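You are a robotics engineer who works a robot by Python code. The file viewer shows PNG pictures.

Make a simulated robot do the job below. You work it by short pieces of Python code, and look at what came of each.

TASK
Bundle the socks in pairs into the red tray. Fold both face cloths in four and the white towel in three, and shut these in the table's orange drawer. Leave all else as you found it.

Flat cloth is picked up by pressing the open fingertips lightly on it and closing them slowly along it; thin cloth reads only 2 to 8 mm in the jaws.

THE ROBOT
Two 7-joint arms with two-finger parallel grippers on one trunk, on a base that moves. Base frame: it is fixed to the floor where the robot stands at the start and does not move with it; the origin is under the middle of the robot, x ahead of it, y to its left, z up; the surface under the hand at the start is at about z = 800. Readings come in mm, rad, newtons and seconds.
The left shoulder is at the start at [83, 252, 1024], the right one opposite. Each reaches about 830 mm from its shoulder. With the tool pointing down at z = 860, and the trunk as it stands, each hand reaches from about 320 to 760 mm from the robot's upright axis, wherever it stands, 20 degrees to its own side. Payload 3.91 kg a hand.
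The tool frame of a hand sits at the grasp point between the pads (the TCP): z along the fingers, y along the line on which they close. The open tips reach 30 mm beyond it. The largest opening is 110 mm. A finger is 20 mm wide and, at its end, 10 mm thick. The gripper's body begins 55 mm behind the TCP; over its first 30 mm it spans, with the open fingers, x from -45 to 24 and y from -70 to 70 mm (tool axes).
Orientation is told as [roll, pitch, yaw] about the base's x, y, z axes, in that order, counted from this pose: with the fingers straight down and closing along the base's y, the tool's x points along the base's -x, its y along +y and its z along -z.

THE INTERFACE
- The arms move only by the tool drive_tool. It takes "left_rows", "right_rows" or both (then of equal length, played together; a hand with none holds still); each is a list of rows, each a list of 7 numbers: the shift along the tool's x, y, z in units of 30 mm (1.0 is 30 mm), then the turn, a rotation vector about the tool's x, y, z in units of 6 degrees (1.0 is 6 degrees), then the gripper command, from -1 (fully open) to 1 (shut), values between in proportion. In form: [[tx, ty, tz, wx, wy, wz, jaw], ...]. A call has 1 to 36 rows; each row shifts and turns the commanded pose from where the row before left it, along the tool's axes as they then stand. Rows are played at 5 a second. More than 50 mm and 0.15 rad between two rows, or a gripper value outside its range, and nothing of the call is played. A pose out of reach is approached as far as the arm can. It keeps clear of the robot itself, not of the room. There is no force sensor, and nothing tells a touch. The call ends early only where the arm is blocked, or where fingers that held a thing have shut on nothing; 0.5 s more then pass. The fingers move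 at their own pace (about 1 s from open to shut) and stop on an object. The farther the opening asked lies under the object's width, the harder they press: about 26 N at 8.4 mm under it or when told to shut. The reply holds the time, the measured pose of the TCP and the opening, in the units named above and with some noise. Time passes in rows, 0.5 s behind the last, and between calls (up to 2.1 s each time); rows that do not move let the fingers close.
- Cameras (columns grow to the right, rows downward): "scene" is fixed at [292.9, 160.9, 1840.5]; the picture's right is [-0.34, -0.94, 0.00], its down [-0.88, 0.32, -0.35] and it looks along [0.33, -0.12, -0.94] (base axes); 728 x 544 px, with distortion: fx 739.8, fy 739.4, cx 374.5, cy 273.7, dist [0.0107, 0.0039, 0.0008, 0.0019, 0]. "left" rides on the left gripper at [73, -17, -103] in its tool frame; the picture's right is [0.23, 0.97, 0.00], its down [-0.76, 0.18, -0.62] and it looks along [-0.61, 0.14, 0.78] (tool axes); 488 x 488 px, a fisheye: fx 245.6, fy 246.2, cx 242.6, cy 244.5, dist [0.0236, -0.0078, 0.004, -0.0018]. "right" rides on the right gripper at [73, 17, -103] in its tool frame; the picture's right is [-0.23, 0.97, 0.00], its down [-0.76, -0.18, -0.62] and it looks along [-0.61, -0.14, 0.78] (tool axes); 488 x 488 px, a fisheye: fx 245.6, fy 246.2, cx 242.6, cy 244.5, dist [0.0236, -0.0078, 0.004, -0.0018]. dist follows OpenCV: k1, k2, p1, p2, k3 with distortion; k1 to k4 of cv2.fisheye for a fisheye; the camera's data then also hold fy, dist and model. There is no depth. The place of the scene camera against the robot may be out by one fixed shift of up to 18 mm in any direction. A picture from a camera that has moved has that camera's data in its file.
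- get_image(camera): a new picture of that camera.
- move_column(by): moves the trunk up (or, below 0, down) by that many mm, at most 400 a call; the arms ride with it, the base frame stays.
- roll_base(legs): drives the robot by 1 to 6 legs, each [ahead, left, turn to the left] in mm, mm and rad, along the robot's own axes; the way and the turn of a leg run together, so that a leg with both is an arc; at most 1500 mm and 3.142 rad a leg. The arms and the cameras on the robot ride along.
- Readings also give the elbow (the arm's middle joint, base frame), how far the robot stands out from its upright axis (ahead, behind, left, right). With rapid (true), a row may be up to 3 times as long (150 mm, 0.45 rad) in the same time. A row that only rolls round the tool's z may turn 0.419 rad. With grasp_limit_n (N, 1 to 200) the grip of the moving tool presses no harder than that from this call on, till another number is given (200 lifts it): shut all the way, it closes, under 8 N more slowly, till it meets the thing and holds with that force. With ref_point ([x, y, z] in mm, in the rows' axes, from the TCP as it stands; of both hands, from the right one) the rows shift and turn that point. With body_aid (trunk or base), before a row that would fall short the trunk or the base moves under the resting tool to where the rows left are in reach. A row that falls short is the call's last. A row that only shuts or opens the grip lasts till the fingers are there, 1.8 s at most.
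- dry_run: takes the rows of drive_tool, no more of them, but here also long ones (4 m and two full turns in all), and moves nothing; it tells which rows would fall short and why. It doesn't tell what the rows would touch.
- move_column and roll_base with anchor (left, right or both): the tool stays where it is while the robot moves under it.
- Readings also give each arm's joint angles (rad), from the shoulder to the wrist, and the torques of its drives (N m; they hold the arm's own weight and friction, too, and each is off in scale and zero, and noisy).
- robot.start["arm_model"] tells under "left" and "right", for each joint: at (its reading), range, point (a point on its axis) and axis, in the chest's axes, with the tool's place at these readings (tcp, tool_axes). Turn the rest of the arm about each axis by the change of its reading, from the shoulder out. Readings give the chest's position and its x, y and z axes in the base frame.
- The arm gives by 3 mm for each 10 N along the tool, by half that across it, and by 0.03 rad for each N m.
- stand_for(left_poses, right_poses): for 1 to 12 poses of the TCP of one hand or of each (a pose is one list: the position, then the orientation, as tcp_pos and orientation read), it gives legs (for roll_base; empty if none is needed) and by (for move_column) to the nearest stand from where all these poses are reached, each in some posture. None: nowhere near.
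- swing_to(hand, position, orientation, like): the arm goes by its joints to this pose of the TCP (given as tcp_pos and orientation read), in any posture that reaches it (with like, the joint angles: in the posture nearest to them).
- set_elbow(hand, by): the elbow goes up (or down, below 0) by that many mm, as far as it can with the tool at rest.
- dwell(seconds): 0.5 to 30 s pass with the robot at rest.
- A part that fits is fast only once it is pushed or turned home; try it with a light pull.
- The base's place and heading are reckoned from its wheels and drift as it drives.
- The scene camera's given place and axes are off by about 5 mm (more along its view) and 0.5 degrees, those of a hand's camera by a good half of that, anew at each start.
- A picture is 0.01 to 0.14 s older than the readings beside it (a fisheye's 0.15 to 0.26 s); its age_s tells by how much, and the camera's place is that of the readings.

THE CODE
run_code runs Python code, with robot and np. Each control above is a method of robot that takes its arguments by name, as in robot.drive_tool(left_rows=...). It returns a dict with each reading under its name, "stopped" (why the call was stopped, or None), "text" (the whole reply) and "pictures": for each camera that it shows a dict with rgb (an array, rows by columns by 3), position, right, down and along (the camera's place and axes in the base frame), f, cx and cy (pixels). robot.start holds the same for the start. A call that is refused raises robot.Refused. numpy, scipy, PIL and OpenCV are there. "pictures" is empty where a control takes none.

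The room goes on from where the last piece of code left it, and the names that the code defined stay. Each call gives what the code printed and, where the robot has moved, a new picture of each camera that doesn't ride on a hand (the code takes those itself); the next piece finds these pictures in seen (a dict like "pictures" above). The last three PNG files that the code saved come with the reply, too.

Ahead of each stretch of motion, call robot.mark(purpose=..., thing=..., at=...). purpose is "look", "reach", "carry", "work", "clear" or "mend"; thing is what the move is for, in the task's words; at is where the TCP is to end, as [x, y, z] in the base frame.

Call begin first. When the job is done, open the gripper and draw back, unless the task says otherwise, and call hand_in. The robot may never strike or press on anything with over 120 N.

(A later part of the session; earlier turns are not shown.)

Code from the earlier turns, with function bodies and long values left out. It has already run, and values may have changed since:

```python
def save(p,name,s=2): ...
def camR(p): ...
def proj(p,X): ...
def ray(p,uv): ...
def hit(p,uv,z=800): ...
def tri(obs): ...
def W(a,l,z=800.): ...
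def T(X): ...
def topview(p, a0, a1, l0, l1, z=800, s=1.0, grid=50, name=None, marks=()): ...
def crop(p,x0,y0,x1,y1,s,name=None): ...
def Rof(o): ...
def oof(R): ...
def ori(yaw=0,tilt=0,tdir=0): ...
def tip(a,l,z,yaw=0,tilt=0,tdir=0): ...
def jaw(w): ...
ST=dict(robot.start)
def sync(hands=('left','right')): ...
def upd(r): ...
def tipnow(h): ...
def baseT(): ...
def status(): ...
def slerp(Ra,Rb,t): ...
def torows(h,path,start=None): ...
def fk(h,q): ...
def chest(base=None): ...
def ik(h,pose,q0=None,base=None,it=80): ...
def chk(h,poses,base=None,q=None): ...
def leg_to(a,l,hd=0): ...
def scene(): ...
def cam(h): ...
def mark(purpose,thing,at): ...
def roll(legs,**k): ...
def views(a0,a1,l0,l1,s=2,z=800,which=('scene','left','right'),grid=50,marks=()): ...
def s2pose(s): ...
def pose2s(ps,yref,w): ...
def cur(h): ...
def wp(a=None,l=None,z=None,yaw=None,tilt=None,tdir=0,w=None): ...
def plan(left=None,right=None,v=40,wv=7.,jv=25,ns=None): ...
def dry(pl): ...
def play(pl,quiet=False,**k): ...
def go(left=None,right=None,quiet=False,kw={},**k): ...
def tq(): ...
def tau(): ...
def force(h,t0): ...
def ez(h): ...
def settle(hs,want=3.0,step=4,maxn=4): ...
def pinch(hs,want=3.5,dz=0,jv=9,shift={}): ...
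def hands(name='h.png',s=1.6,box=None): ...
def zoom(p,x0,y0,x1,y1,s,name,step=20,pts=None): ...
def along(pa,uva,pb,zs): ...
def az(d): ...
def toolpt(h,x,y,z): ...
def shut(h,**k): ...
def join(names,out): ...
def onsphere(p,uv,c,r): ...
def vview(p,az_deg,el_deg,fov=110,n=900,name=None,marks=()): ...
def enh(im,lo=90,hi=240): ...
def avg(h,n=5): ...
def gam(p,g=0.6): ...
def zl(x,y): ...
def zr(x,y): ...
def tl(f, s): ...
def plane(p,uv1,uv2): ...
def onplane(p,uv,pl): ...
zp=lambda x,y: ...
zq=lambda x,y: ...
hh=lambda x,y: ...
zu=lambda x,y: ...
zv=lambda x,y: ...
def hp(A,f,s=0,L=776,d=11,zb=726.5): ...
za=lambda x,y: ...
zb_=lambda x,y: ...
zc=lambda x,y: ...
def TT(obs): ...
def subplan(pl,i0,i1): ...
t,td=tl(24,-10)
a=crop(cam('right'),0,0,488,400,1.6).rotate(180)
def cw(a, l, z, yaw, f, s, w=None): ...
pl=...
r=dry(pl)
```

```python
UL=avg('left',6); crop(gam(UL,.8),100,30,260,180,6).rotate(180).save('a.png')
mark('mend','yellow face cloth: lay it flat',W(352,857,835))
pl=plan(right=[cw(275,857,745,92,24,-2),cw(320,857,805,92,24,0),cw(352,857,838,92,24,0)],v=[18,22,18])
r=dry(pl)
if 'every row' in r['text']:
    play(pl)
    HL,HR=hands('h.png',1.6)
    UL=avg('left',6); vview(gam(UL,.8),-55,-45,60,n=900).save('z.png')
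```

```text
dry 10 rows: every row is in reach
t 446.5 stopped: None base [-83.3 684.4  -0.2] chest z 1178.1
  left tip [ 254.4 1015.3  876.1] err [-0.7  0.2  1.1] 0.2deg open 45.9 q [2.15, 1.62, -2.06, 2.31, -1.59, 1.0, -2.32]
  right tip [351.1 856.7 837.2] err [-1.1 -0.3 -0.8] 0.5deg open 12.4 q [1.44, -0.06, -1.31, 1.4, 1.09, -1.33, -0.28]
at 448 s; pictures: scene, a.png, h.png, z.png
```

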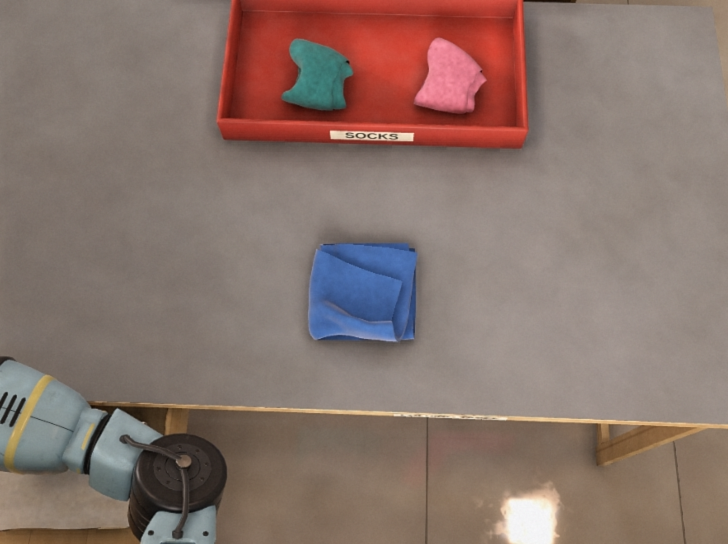

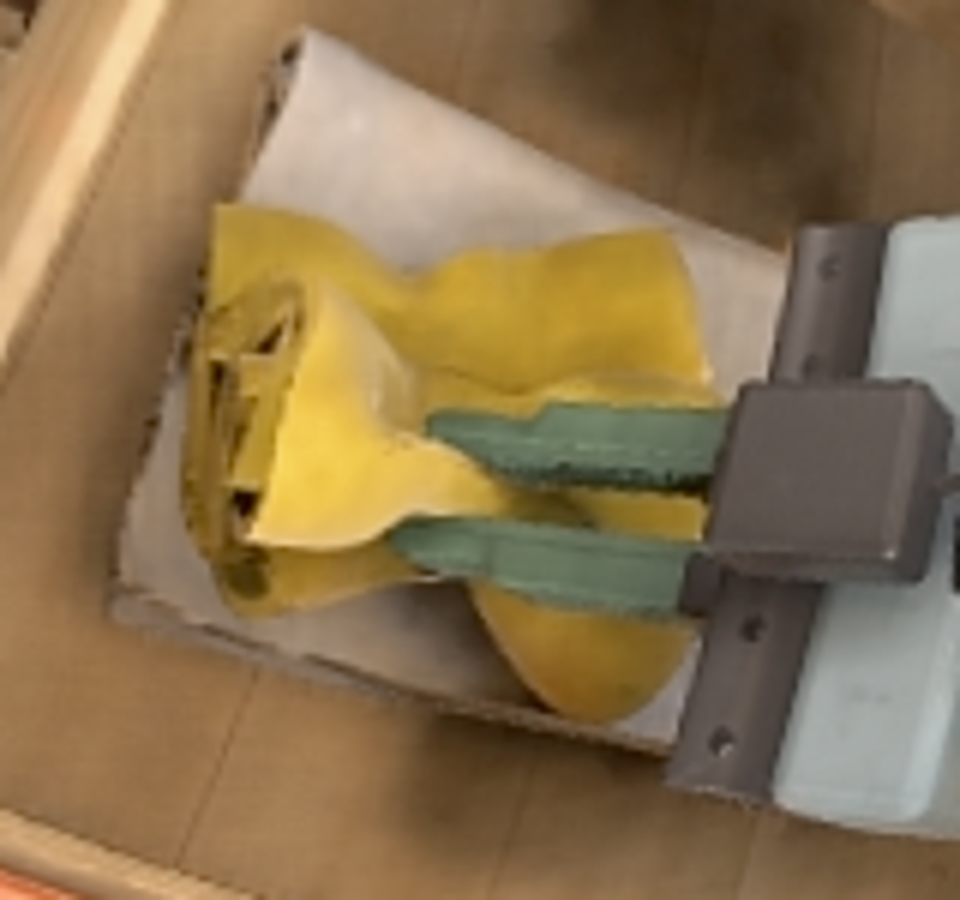

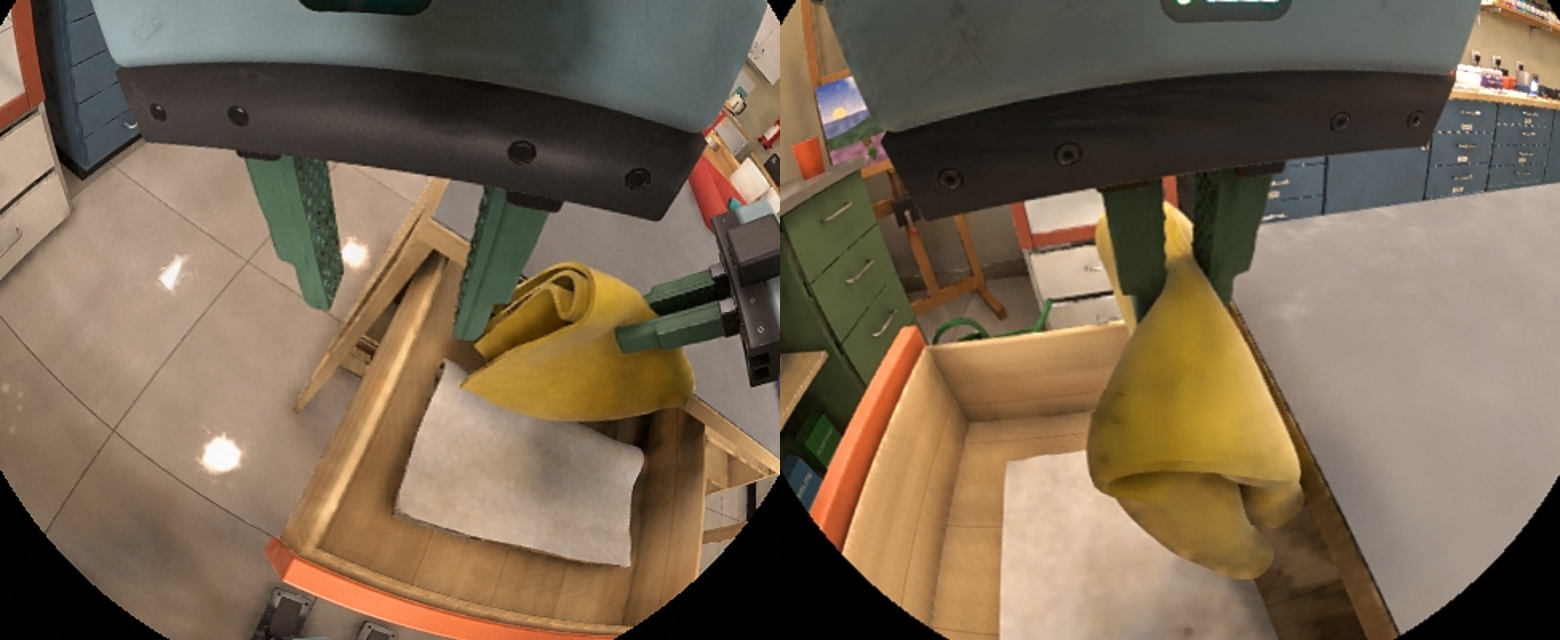

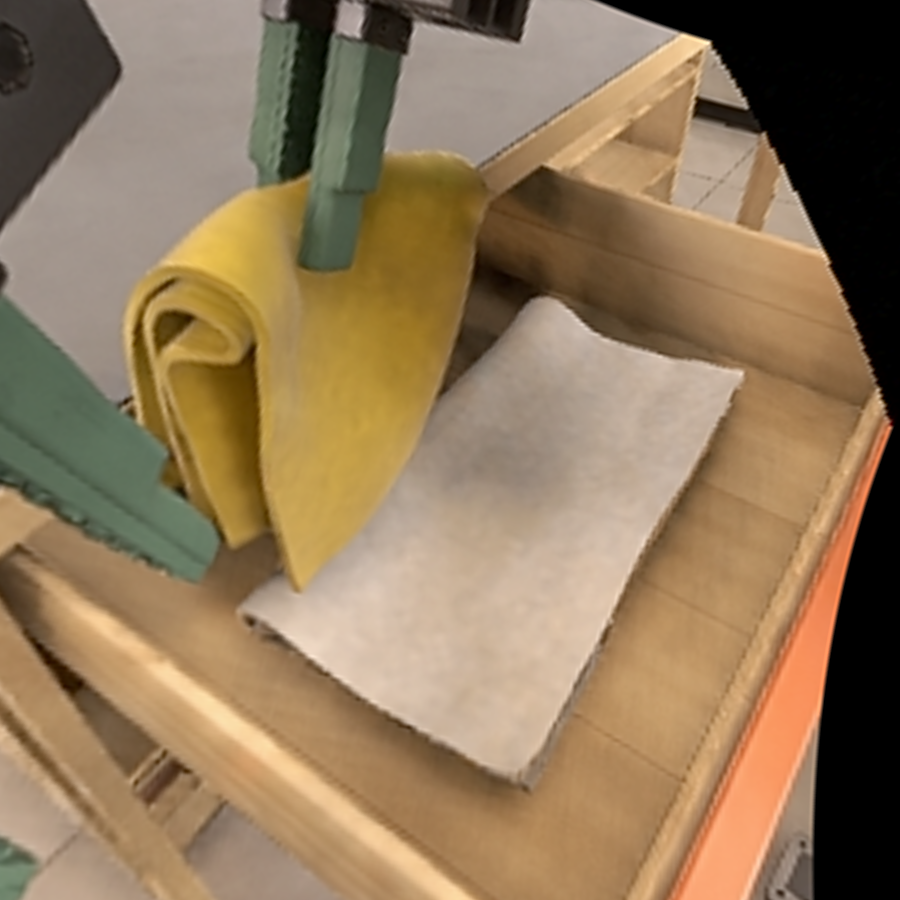

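```python
pl=plan(right=[cw(348,857,822,92,22,-20),cw(338,857,797,92,22,-31)],v=[12,12])
r=dry(pl)
if 'every row' in r['text']:
    play(pl)
    HL,HR=hands('h.png',1.6)
    UL=avg('left',6); vview(gam(UL,.8),-55,-45,60,n=900).save('z.png')
```

```text
dry 6 rows: every row is in reach
t 450.1 stopped: None base [-83.3 684.4  -0.2] chest z 1178.1
  left tip [ 254.4 1015.2  876.2] err [-0.6  0.1  1.2] 0.2deg open 45.9 q [2.15, 1.62, -2.06, 2.31, -1.59, 1.0, -2.32]
  right tip [337.2 856.5 795.2] err [-0.9 -0.4 -1.8] 0.4deg open 12.4 q [1.33, -0.02, -1.59, 1.66, 0.35, -1.29, 0.13]
at 450 s; pictures: scene, h.png, z.png
```

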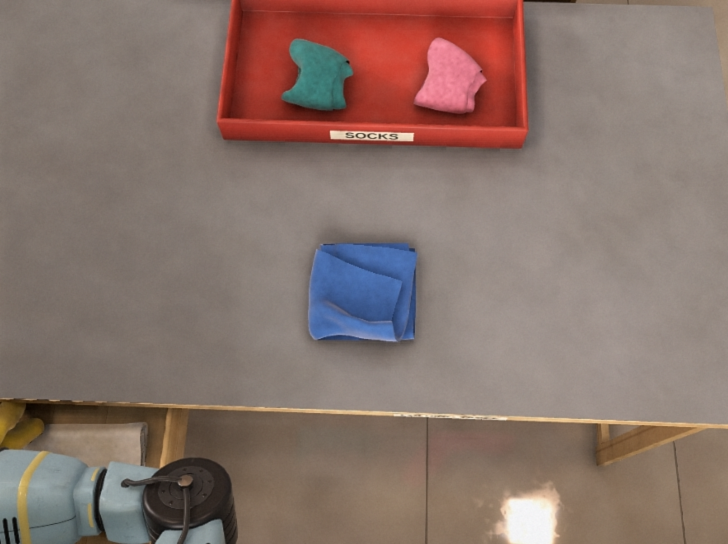

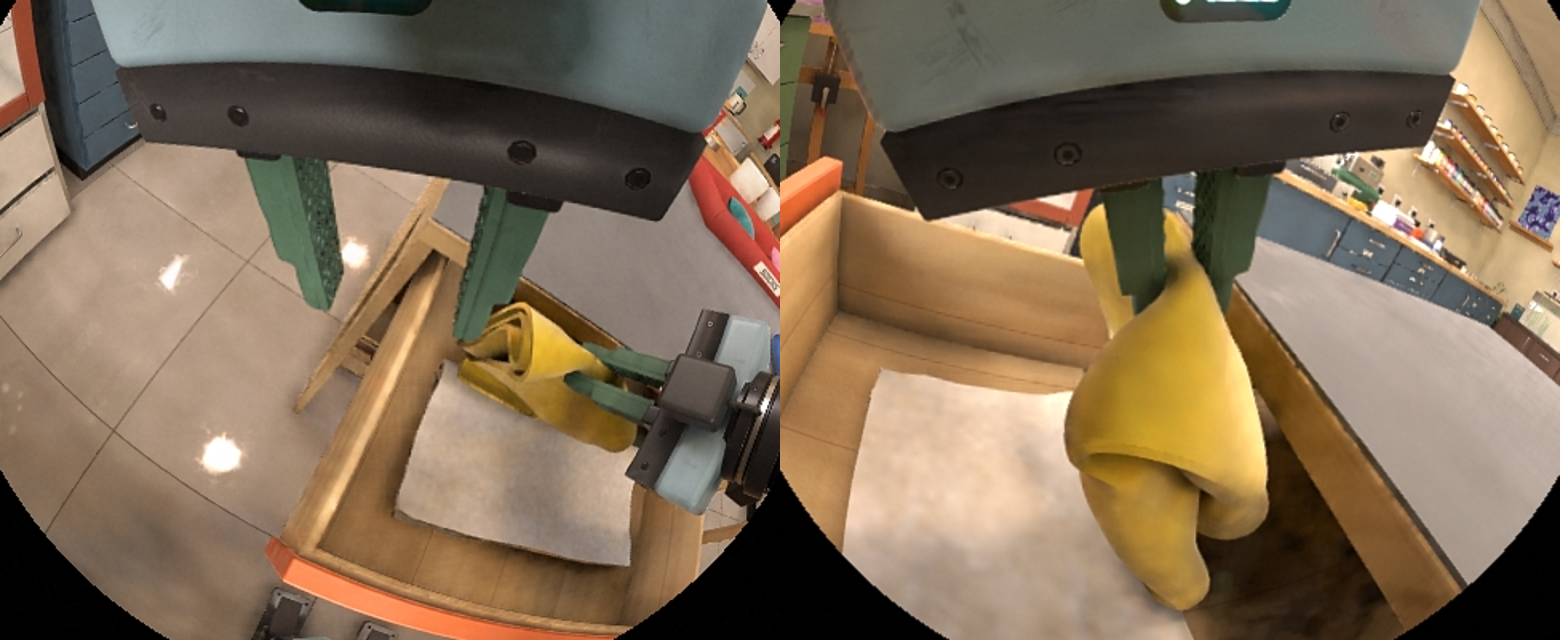

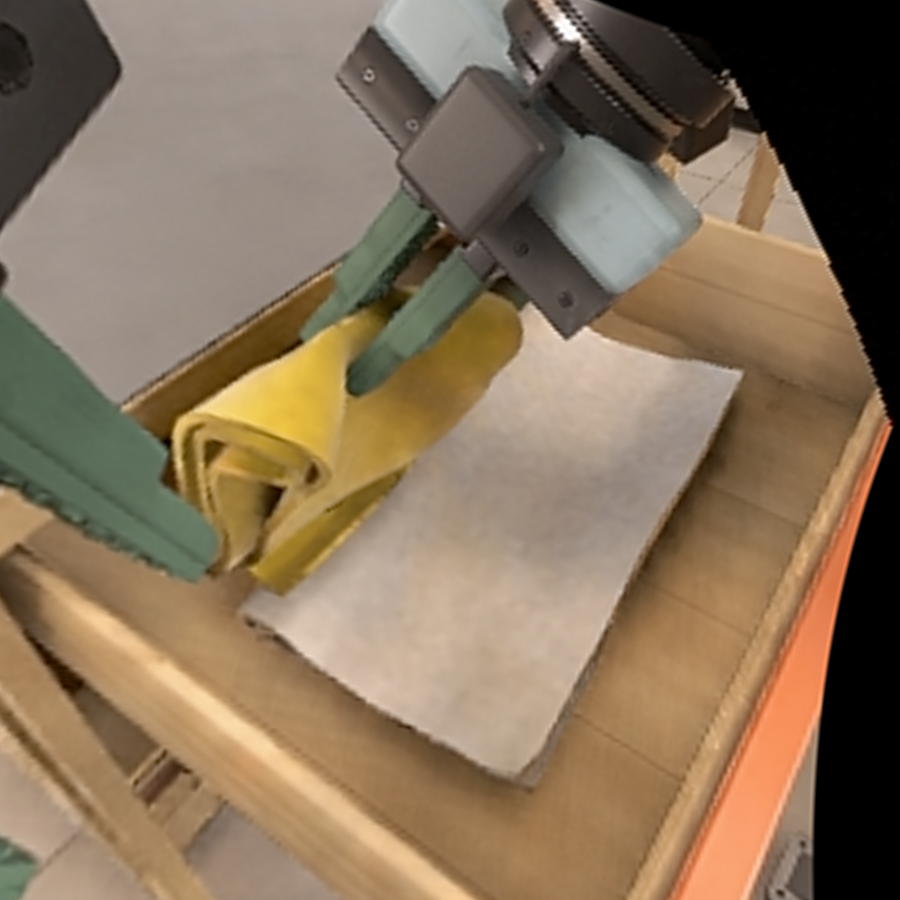

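```python
pl=plan(right=[cw(308,857,810,92,22,-33),cw(275,857,790,92,22,-30)],v=[13,14])
r=dry(pl)
if 'every row' in r['text']:
    play(pl)
    HL,HR=hands('h.png',1.6)
    UL=avg('left',6); vview(gam(UL,.8),-55,-45,60,n=900).save('z.png')
```

```text
dry 6 rows: every row is in reach
t 452.1 stopped: None base [-83.3 684.4  -0.2] chest z 1177.8
  left tip [ 254.5 1015.3  876.1] err [-0.6  0.3  1.1] 0.2deg open 45.9 q [2.15, 1.62, -2.06, 2.32, -1.59, 1.01, -2.32]
  right tip [274.  856.9 787.9] err [-1.  -0.1 -2.1] 0.3deg open 12.4 q [1.28, -0.03, -1.66, 1.78, 0.28, -1.4, 0.23]
at 453 s; pictures: scene, h.png, z.png
```

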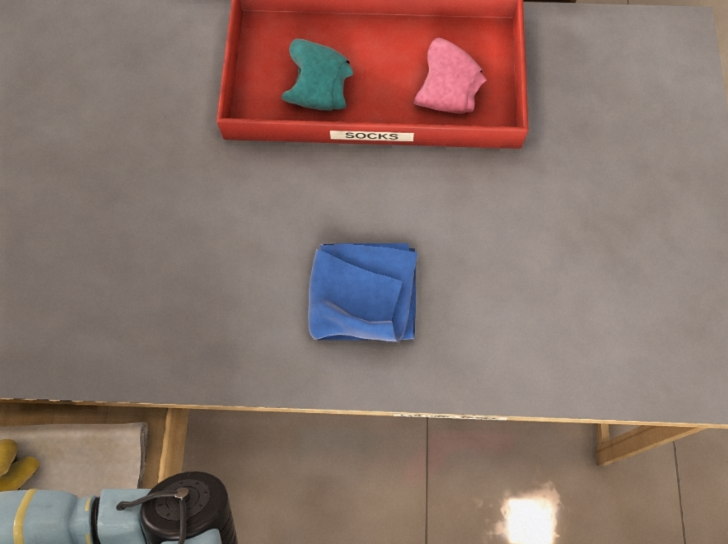

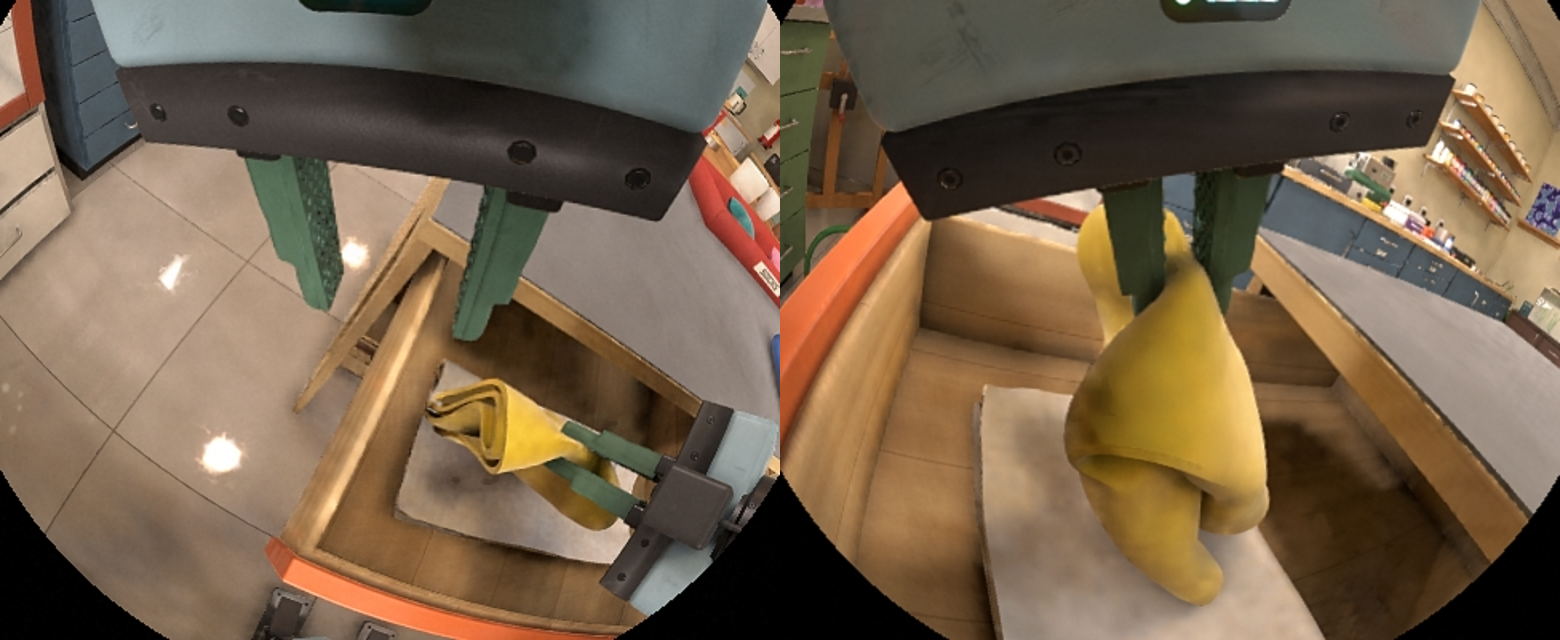

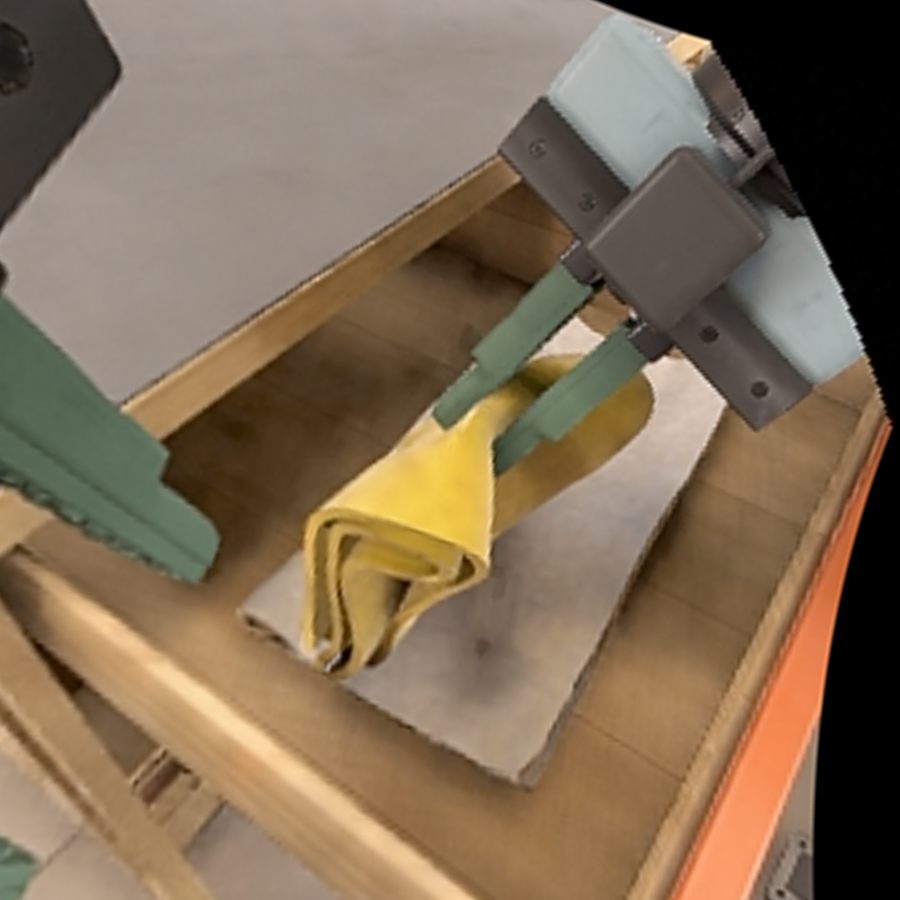

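```python
pl=plan(right=[cw(285,857,835,92,20,-44),cw(316,857,836,92,18,-57),cw(337,857,808,92,18,-58),cw(336,857,783,92,18,-57)],v=[18,16,14,10])
pl2=plan(right=[cw(285,857,835,92,20,-44),cw(316,857,836,92,18,-57),cw(337,857,808,92,18,-58),cw(336,857,783,92,18,-57),cw(305,857,750,92,19,-48),cw(275,857,722,92,21,-32),cw(255,857,700,92,23,-14),cw(246,857,690,92,24,-8)],v=[18,16,14,10,14,14,14,10])
r=dry(pl2)
if 'every row' in r['text']:
    play(pl)
    HL,HR=hands('h.png',1.6)
    UL=avg('left',6); vview(gam(UL,.8),-55,-45,60,n=900).save('z.png')
```

```text
dry 19 rows: every row is in reach
t 455.0 stopped: None base [-83.3 684.4  -0.2] chest z 1177.7
  left tip [ 254.4 1015.3  876.2] err [-0.7  0.2  1.2] 0.2deg open 45.9 q [2.15, 1.62, -2.06, 2.32, -1.59, 1.01, -2.32]
  right tip [335.6 856.7 782. ] err [-0.5 -0.2 -1.1] 0.3deg open 12.4 q [1.3, -0.12, -1.87, 1.58, -0.17, -1.45, 0.41]
at 456 s; pictures: scene, h.png, z.png
```

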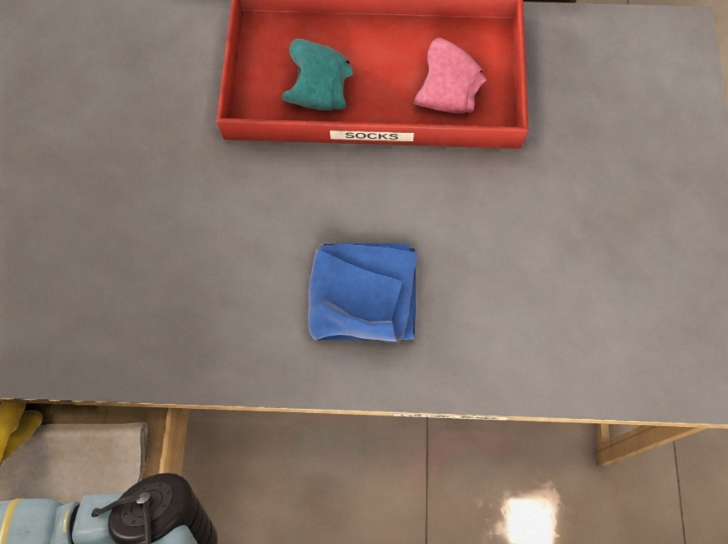

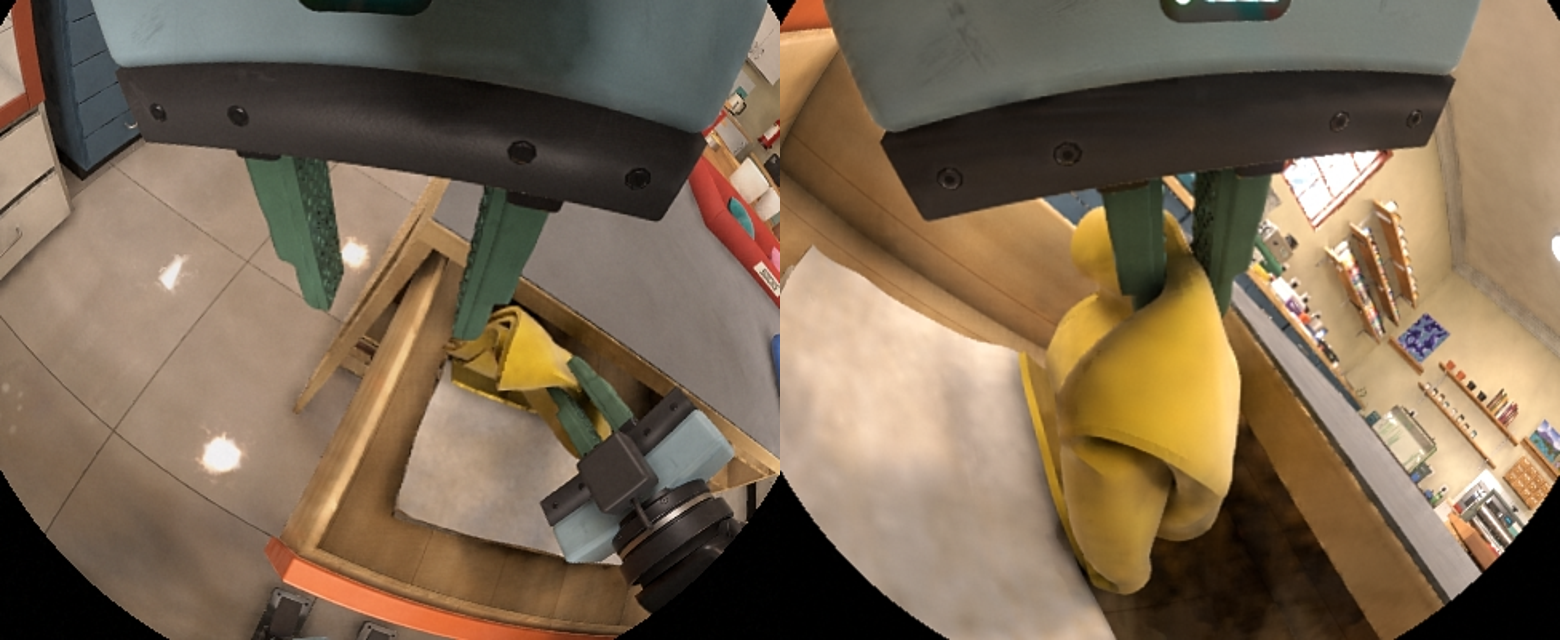

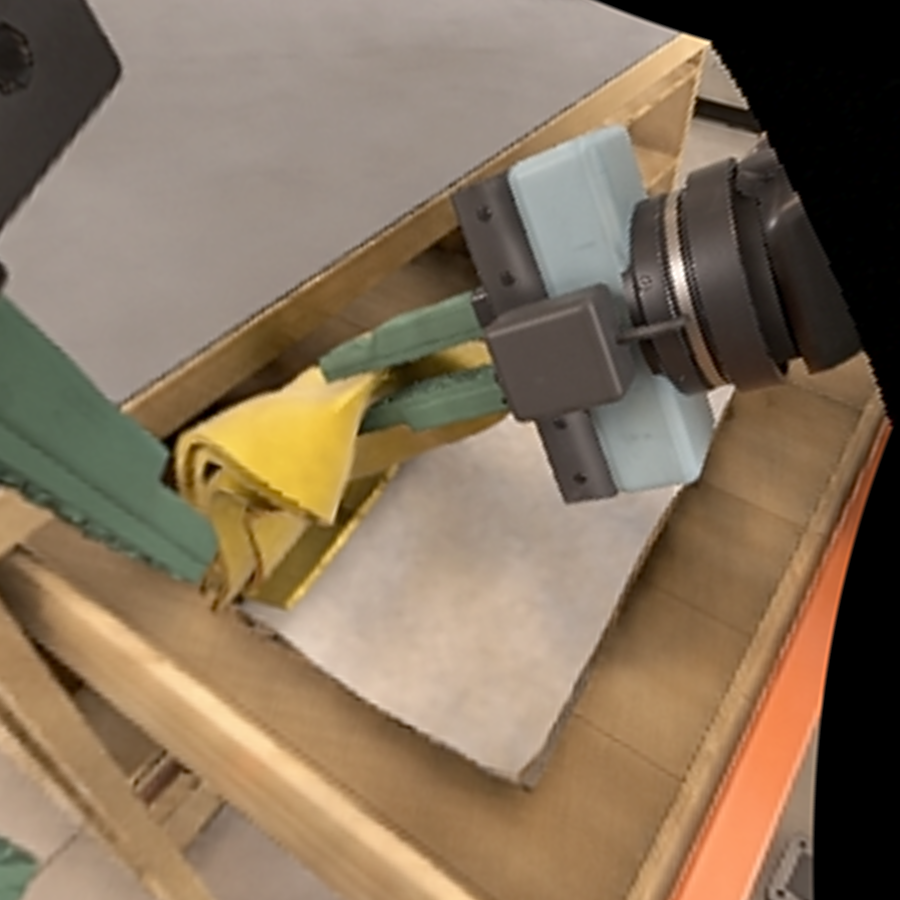

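```python
pl=plan(right=[cw(303,857,766,92,19,-48),cw(268,857,740,92,21,-29),cw(238,857,716,92,23,-7)],v=[14,14,13])
r=dry(pl)
if 'every row' in r['text']:
    play(pl)
    HL,HR=hands('h.png',1.6)
    UL=avg('left',6); vview(gam(UL,.8),-58,-52,50,n=900).save('z.png')
```

```text
dry 9 rows: every row is in reach
t 457.9 stopped: None base [-83.3 684.4  -0.2] chest z 1178.0
  left tip [ 254.4 1015.2  876.2] err [-0.6  0.1  1.2] 0.2deg open 45.9 q [2.15, 1.62, -2.06, 2.31, -1.59, 1.0, -2.32]
  right tip [238.8 856.8 714.7] err [ 0.7 -0.2 -1.3] 0.1deg open 11.9 q [1.25, -0.01, -1.65, 1.59, 0.69, -1.14, 0.07]
at 458 s; pictures: scene, h.png, z.png
```

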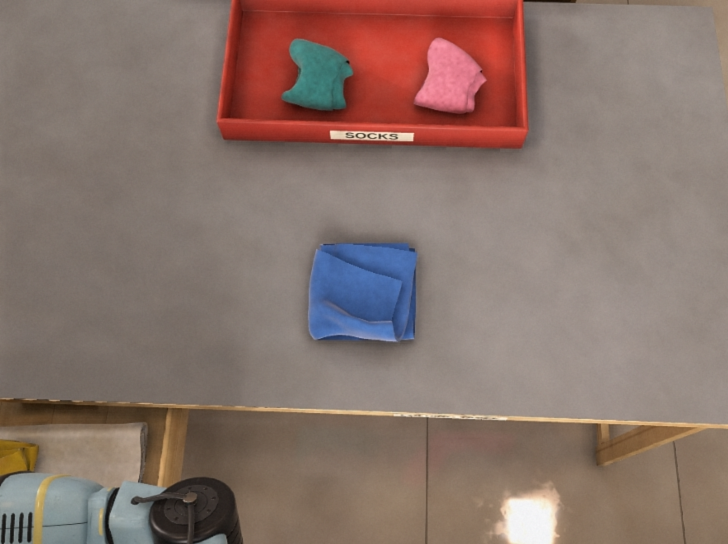

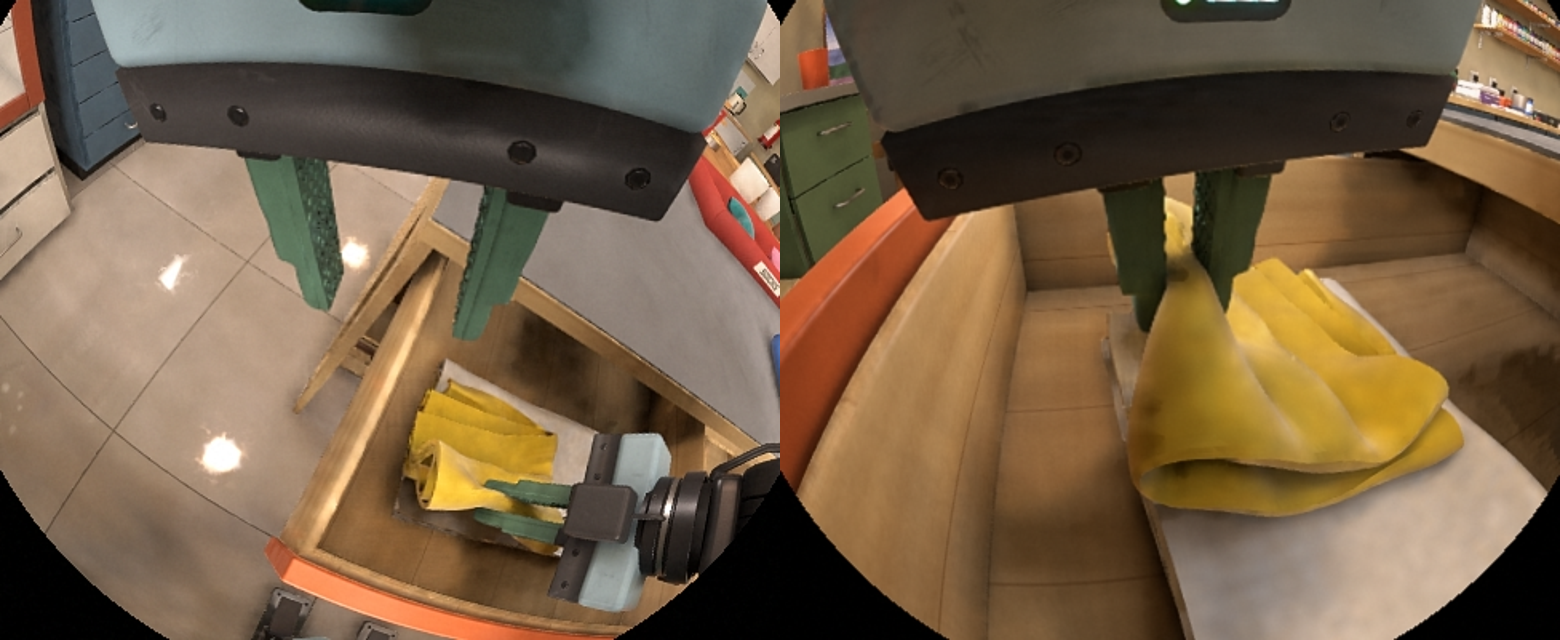

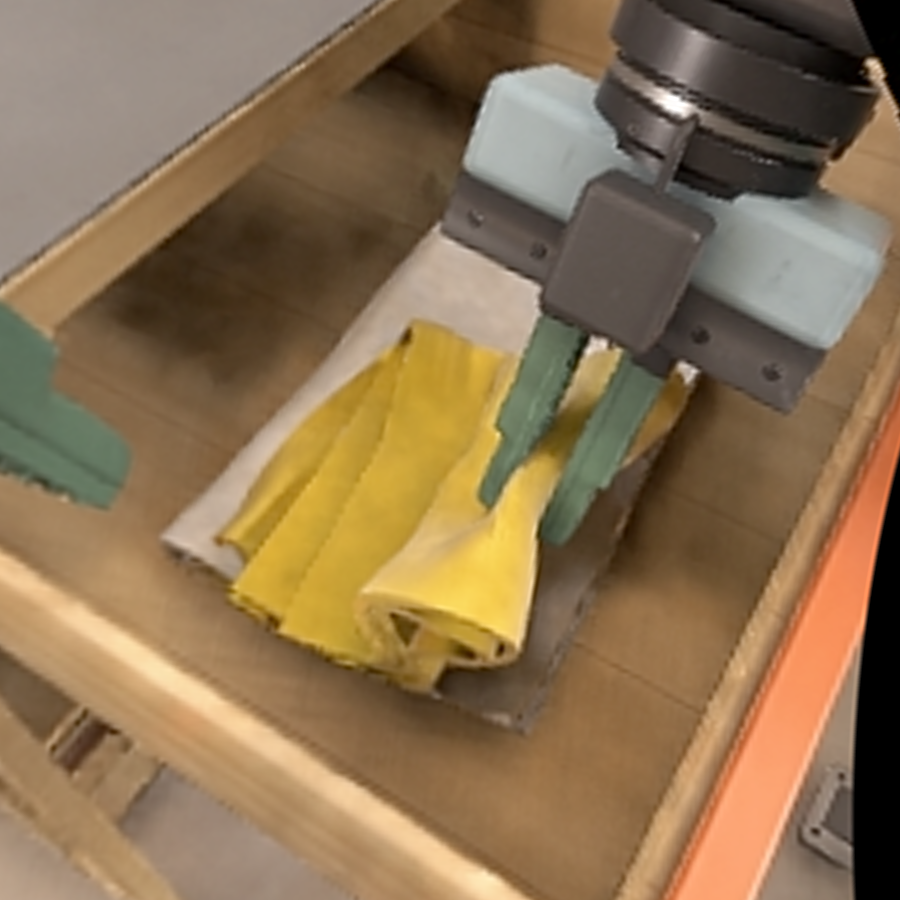

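```python
mark('mend','yellow face cloth: lay it flat',W(300,700,835))
R1=[cw(262,855,775,90,24,0),cw(292,820,838,62,24,0),cw(300,740,848,22,24,0),cw(300,690,838,4,24,2)]
R2=[cw(300,715,806,4,24,5),cw(300,785,752,4,24,6),cw(300,855,716,4,24,5),cw(300,918,698,4,24,3)]
L1=[wp(),wp(262,1030,885),wp(268,1045,895,10,26,-75),wp()]
pl=plan(left=L1+[wp()]*4,right=R1+R2,v=[22,26,28,22,18,22,22,16]); r=dry(pl)
if 'every row' in r['text']:
    go(left=L1,right=R1,v=[22,26,28,20])
    HL,HR=hands('h.png',1.6)
    UL=avg('left',6); vview(gam(UL,.8),-75,-38,50,n=900).save('z.png')
```

```text
dry 31 rows: right hand would fall short: row 28, 29, 30, 31 (row 28: the arm would meet the robot's body; short by 4.0 mm and 0.0 rad; no clear posture reaches the last pose from here; it does with the base 71.0 mm ahead and 71.0 to the left; it does with the tool turned by [0.227, -0.07, 0.105] rad about the base axes; with body_aid the robot looks for a place from which the rows are in reach)
at 458 s; pictures: scene
```

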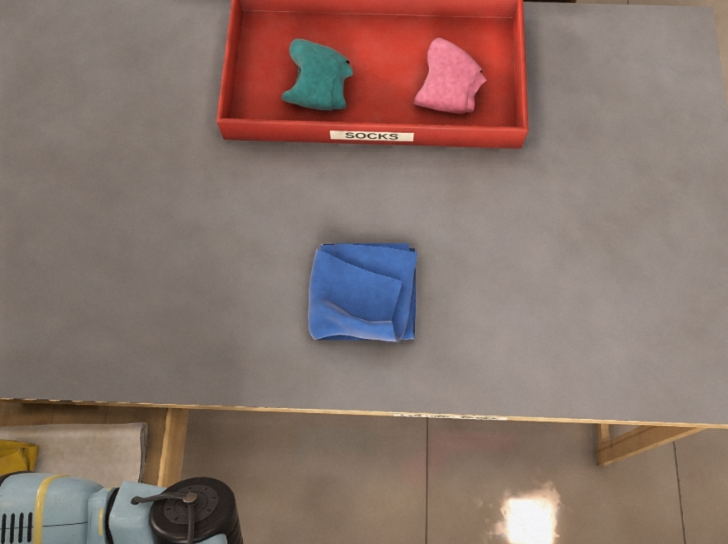

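```python
for f,s,Le in [(22,12,915),(20,14,915),(18,12,912),(16,10,912),(20,17,915)]:
    R2=[cw(300,715,806,4,24,5),cw(300,785,752,4,23,8),cw(302,855,716,4,f+1,s-1),cw(304,Le,698,4,f,s)]
    pl=plan(left=L1+[wp()]*4,right=R1+R2,v=[22,26,28,22,18,22,22,16]); print(f,s,Le); r=dry(pl)
```

```text
22 12 915
dry 30 rows: right hand would fall short: row 29, 30 (row 29: the arm would meet the robot's body; short by 7.0 mm and 0.0 rad; the last pose is in reach with the trunk moved by -150.0 mm; with body_aid the robot looks for a place from which the rows are in reach)
20 14 915
dry 30 rows: right hand would fall short: row 30 (row 30: the arm would meet the robot's body; short by 11.0 mm and 0.0 rad; the last pose is in reach with the trunk moved by -50.0 mm; with body_aid the robot looks for a place from which the rows are in reach)
18 12 912
dry 30 rows: right hand would fall short: row 29, 30 (row 29: the arm would meet the robot's body; short by 7.0 mm and 0.0 rad; the last pose is in reach with the trunk moved by -50.0 mm; with body_aid the robot looks for a place from which the rows are in reach)
16 10 912
dry 30 rows: right hand would fall short: row 29 (row 29: the arm would meet the robot's body; short by 15.0 mm and 0.0 rad; no clear posture reaches the last pose from here; it does with the base 71.0 mm ahead and 71.0 to the left; it does with the tool turned by [0.227, 0.122, 0.087] rad about the base axes; with body_aid the robot looks for a place from which the rows are in reach)
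20 17 915
dry 30 rows: every row is in reach
at 458 s; pictures: scene
```

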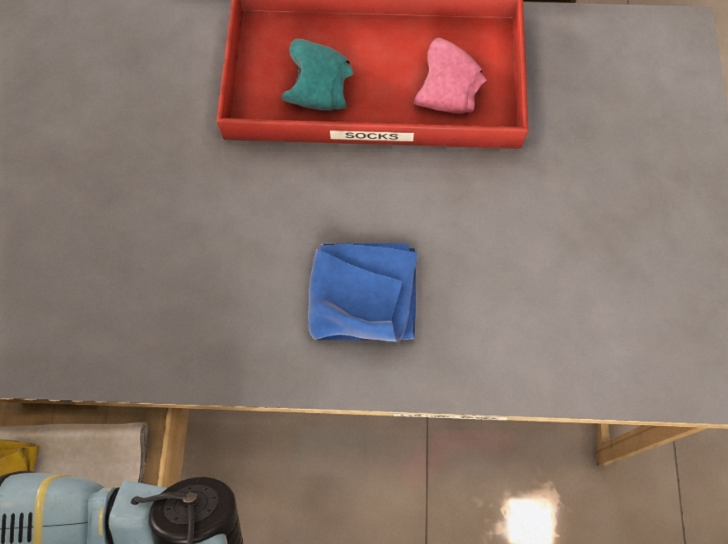

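```python
mark('mend','yellow face cloth: lay it flat',W(300,700,838))
R1=[cw(262,855,775,90,24,0),cw(292,820,838,62,24,0),cw(300,745,848,22,24,0),cw(300,700,840,4,24,2)]
pl=plan(right=R1,v=[22,26,28,20]); r=dry(pl)
if 'every row' in r['text']:
    play(pl,quiet=True)
    r=roll([leg_to(-82,775,0)],anchor='right'); print(r['stopped'])
    robot.dwell(seconds=0.5)
    HL,HR=hands('h.png',1.6)
    UL=avg('left',6); vview(gam(UL,.8),-75,-35,50,n=900).save('z.png')
```

```text
dry 16 rows: every row is in reach
t 464.3 stopped: None base [-84.9 771.8  -0.2] chest z 1178.2
  left tip [ 254.1 1107.4  876.1] err [0. 0. 0.] 0.0deg open 45.9 q [2.15, 1.62, -2.06, 2.31, -1.59, 1.0, -2.32]
  right tip [300.  699.8 838.9] err [0. 0. 0.] 0.0deg open 12.4 q [1.14, 0.48, -1.24, 2.29, 0.49, -1.84, 1.35]
None
at 465 s; pictures: scene, h.png, z.png
```

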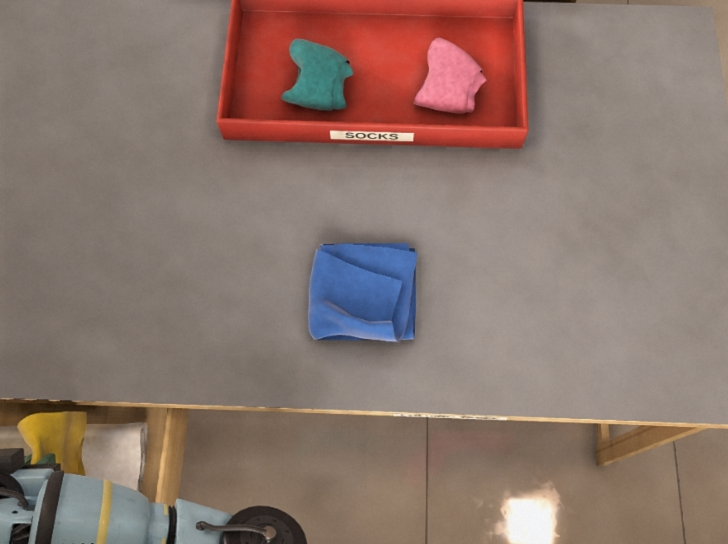

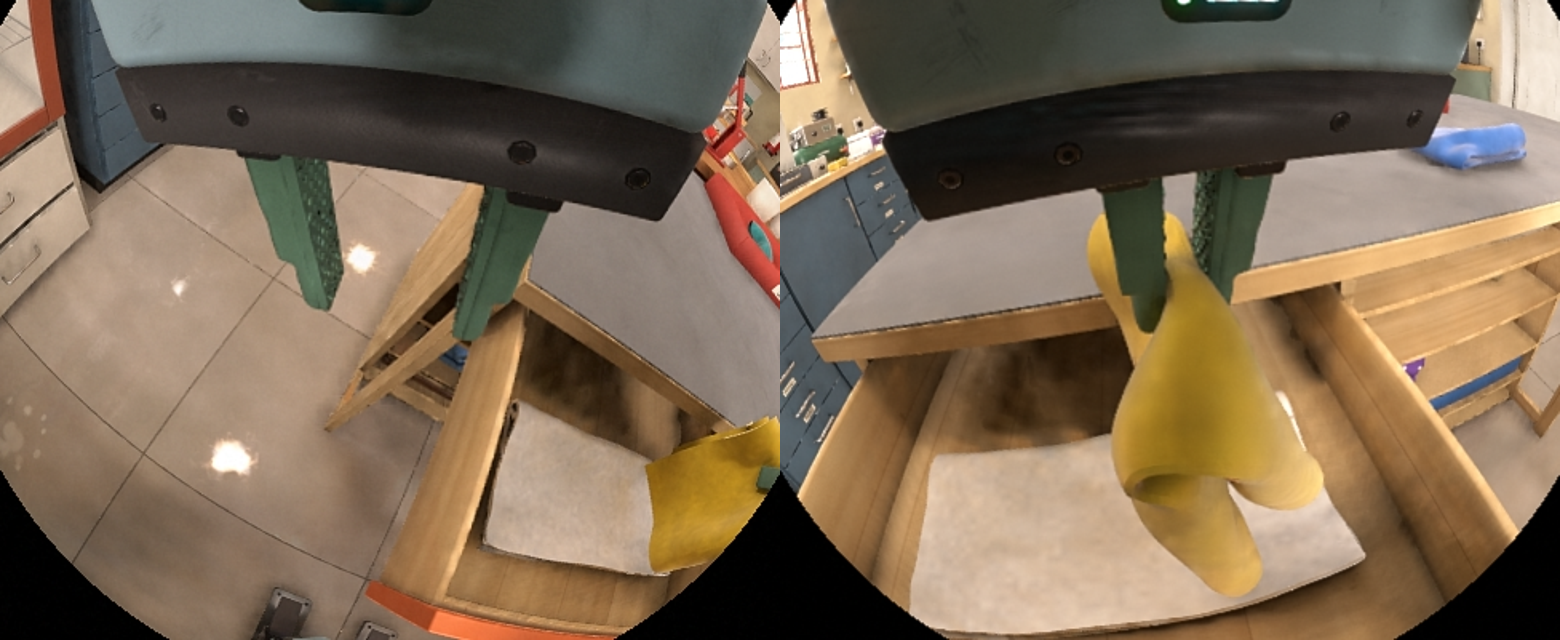

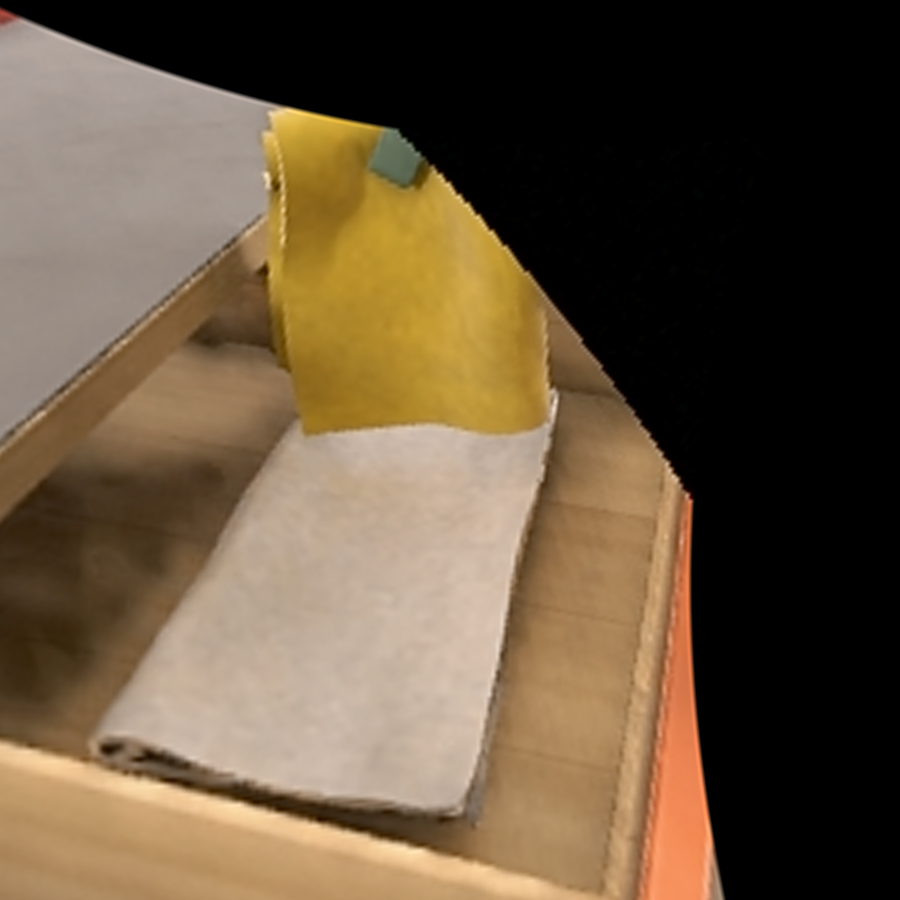

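```python
S=scene(); UR=avg('right',6)
zoom(gam(S,.8),0,395,160,495,6,'a.png',10); zoom(gam(UR,.8),130,10,300,290,3,'b.png',20); join(['a.png','b.png'],'z.png')
print(T(np.array(UR['position'])))
topview(UR,100,500,550,1030,z=668,s=1.6,name='t.png')
```

```text
[178.  704.6 929.6]
at 465 s; pictures: z.png, t.png
```

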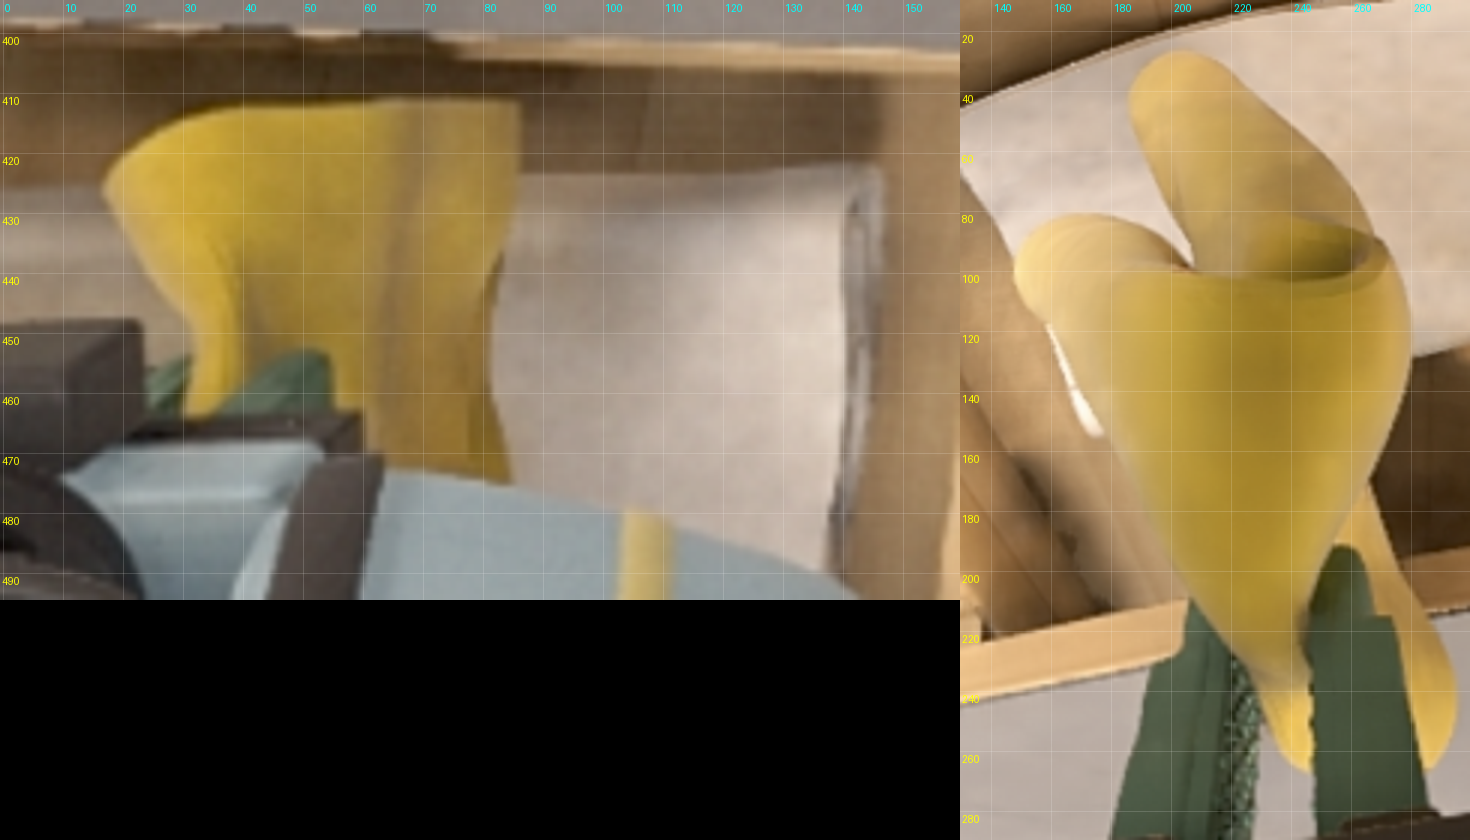

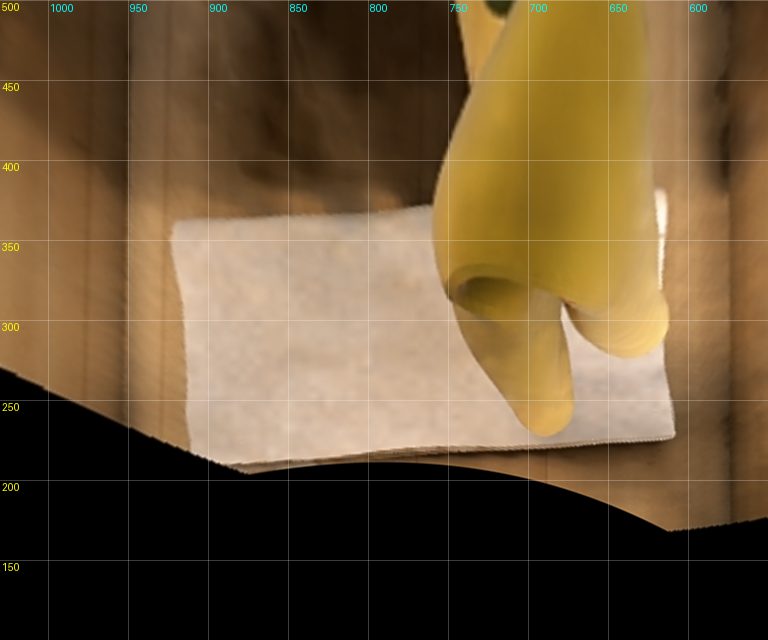

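```python
sync()
mark('carry','yellow face cloth into the orange drawer',W(292,915,699))
R2=[cw(299,728,814,3,24,5),cw(297,795,762,3,24,6),cw(294,860,722,3,24,3),cw(292,915,699,3,24,-3)]
pl=plan(right=R2,v=[16,20,20,14]); r=dry(pl)
if 'every row' in r['text']:
    play(pl)
    HL,HR=hands('h.png',1.6)
    UL=avg('left',6); vview(gam(UL,.8),-65,-50,55,n=900).save('z.png')
    topview(HL,100,500,550,1030,z=685,s=1.6,name='a.png'); topview(HR,100,500,550,1030,z=678,s=1.6,name='b.png'); join(['a.png','b.png'],'t.png')
```

```text
dry 15 rows: every row is in reach
t 468.6 stopped: None base [-84.8 771.9  -0.2] chest z 1178.2
  left tip [ 254.1 1107.6  876. ] err [ 0.   0.2 -0.1] 0.0deg open 45.9 q [2.15, 1.62, -2.06, 2.31, -1.59, 1.0, -2.32]
  right tip [291.8 915.  699.6] err [-0.1 -0.1  0.6] 0.3deg open 12.4 q [1.04, -0.19, -1.49, 1.37, 0.19, -1.6, 1.43]
at 469 s; pictures: scene, h.png, z.png, t.png
```

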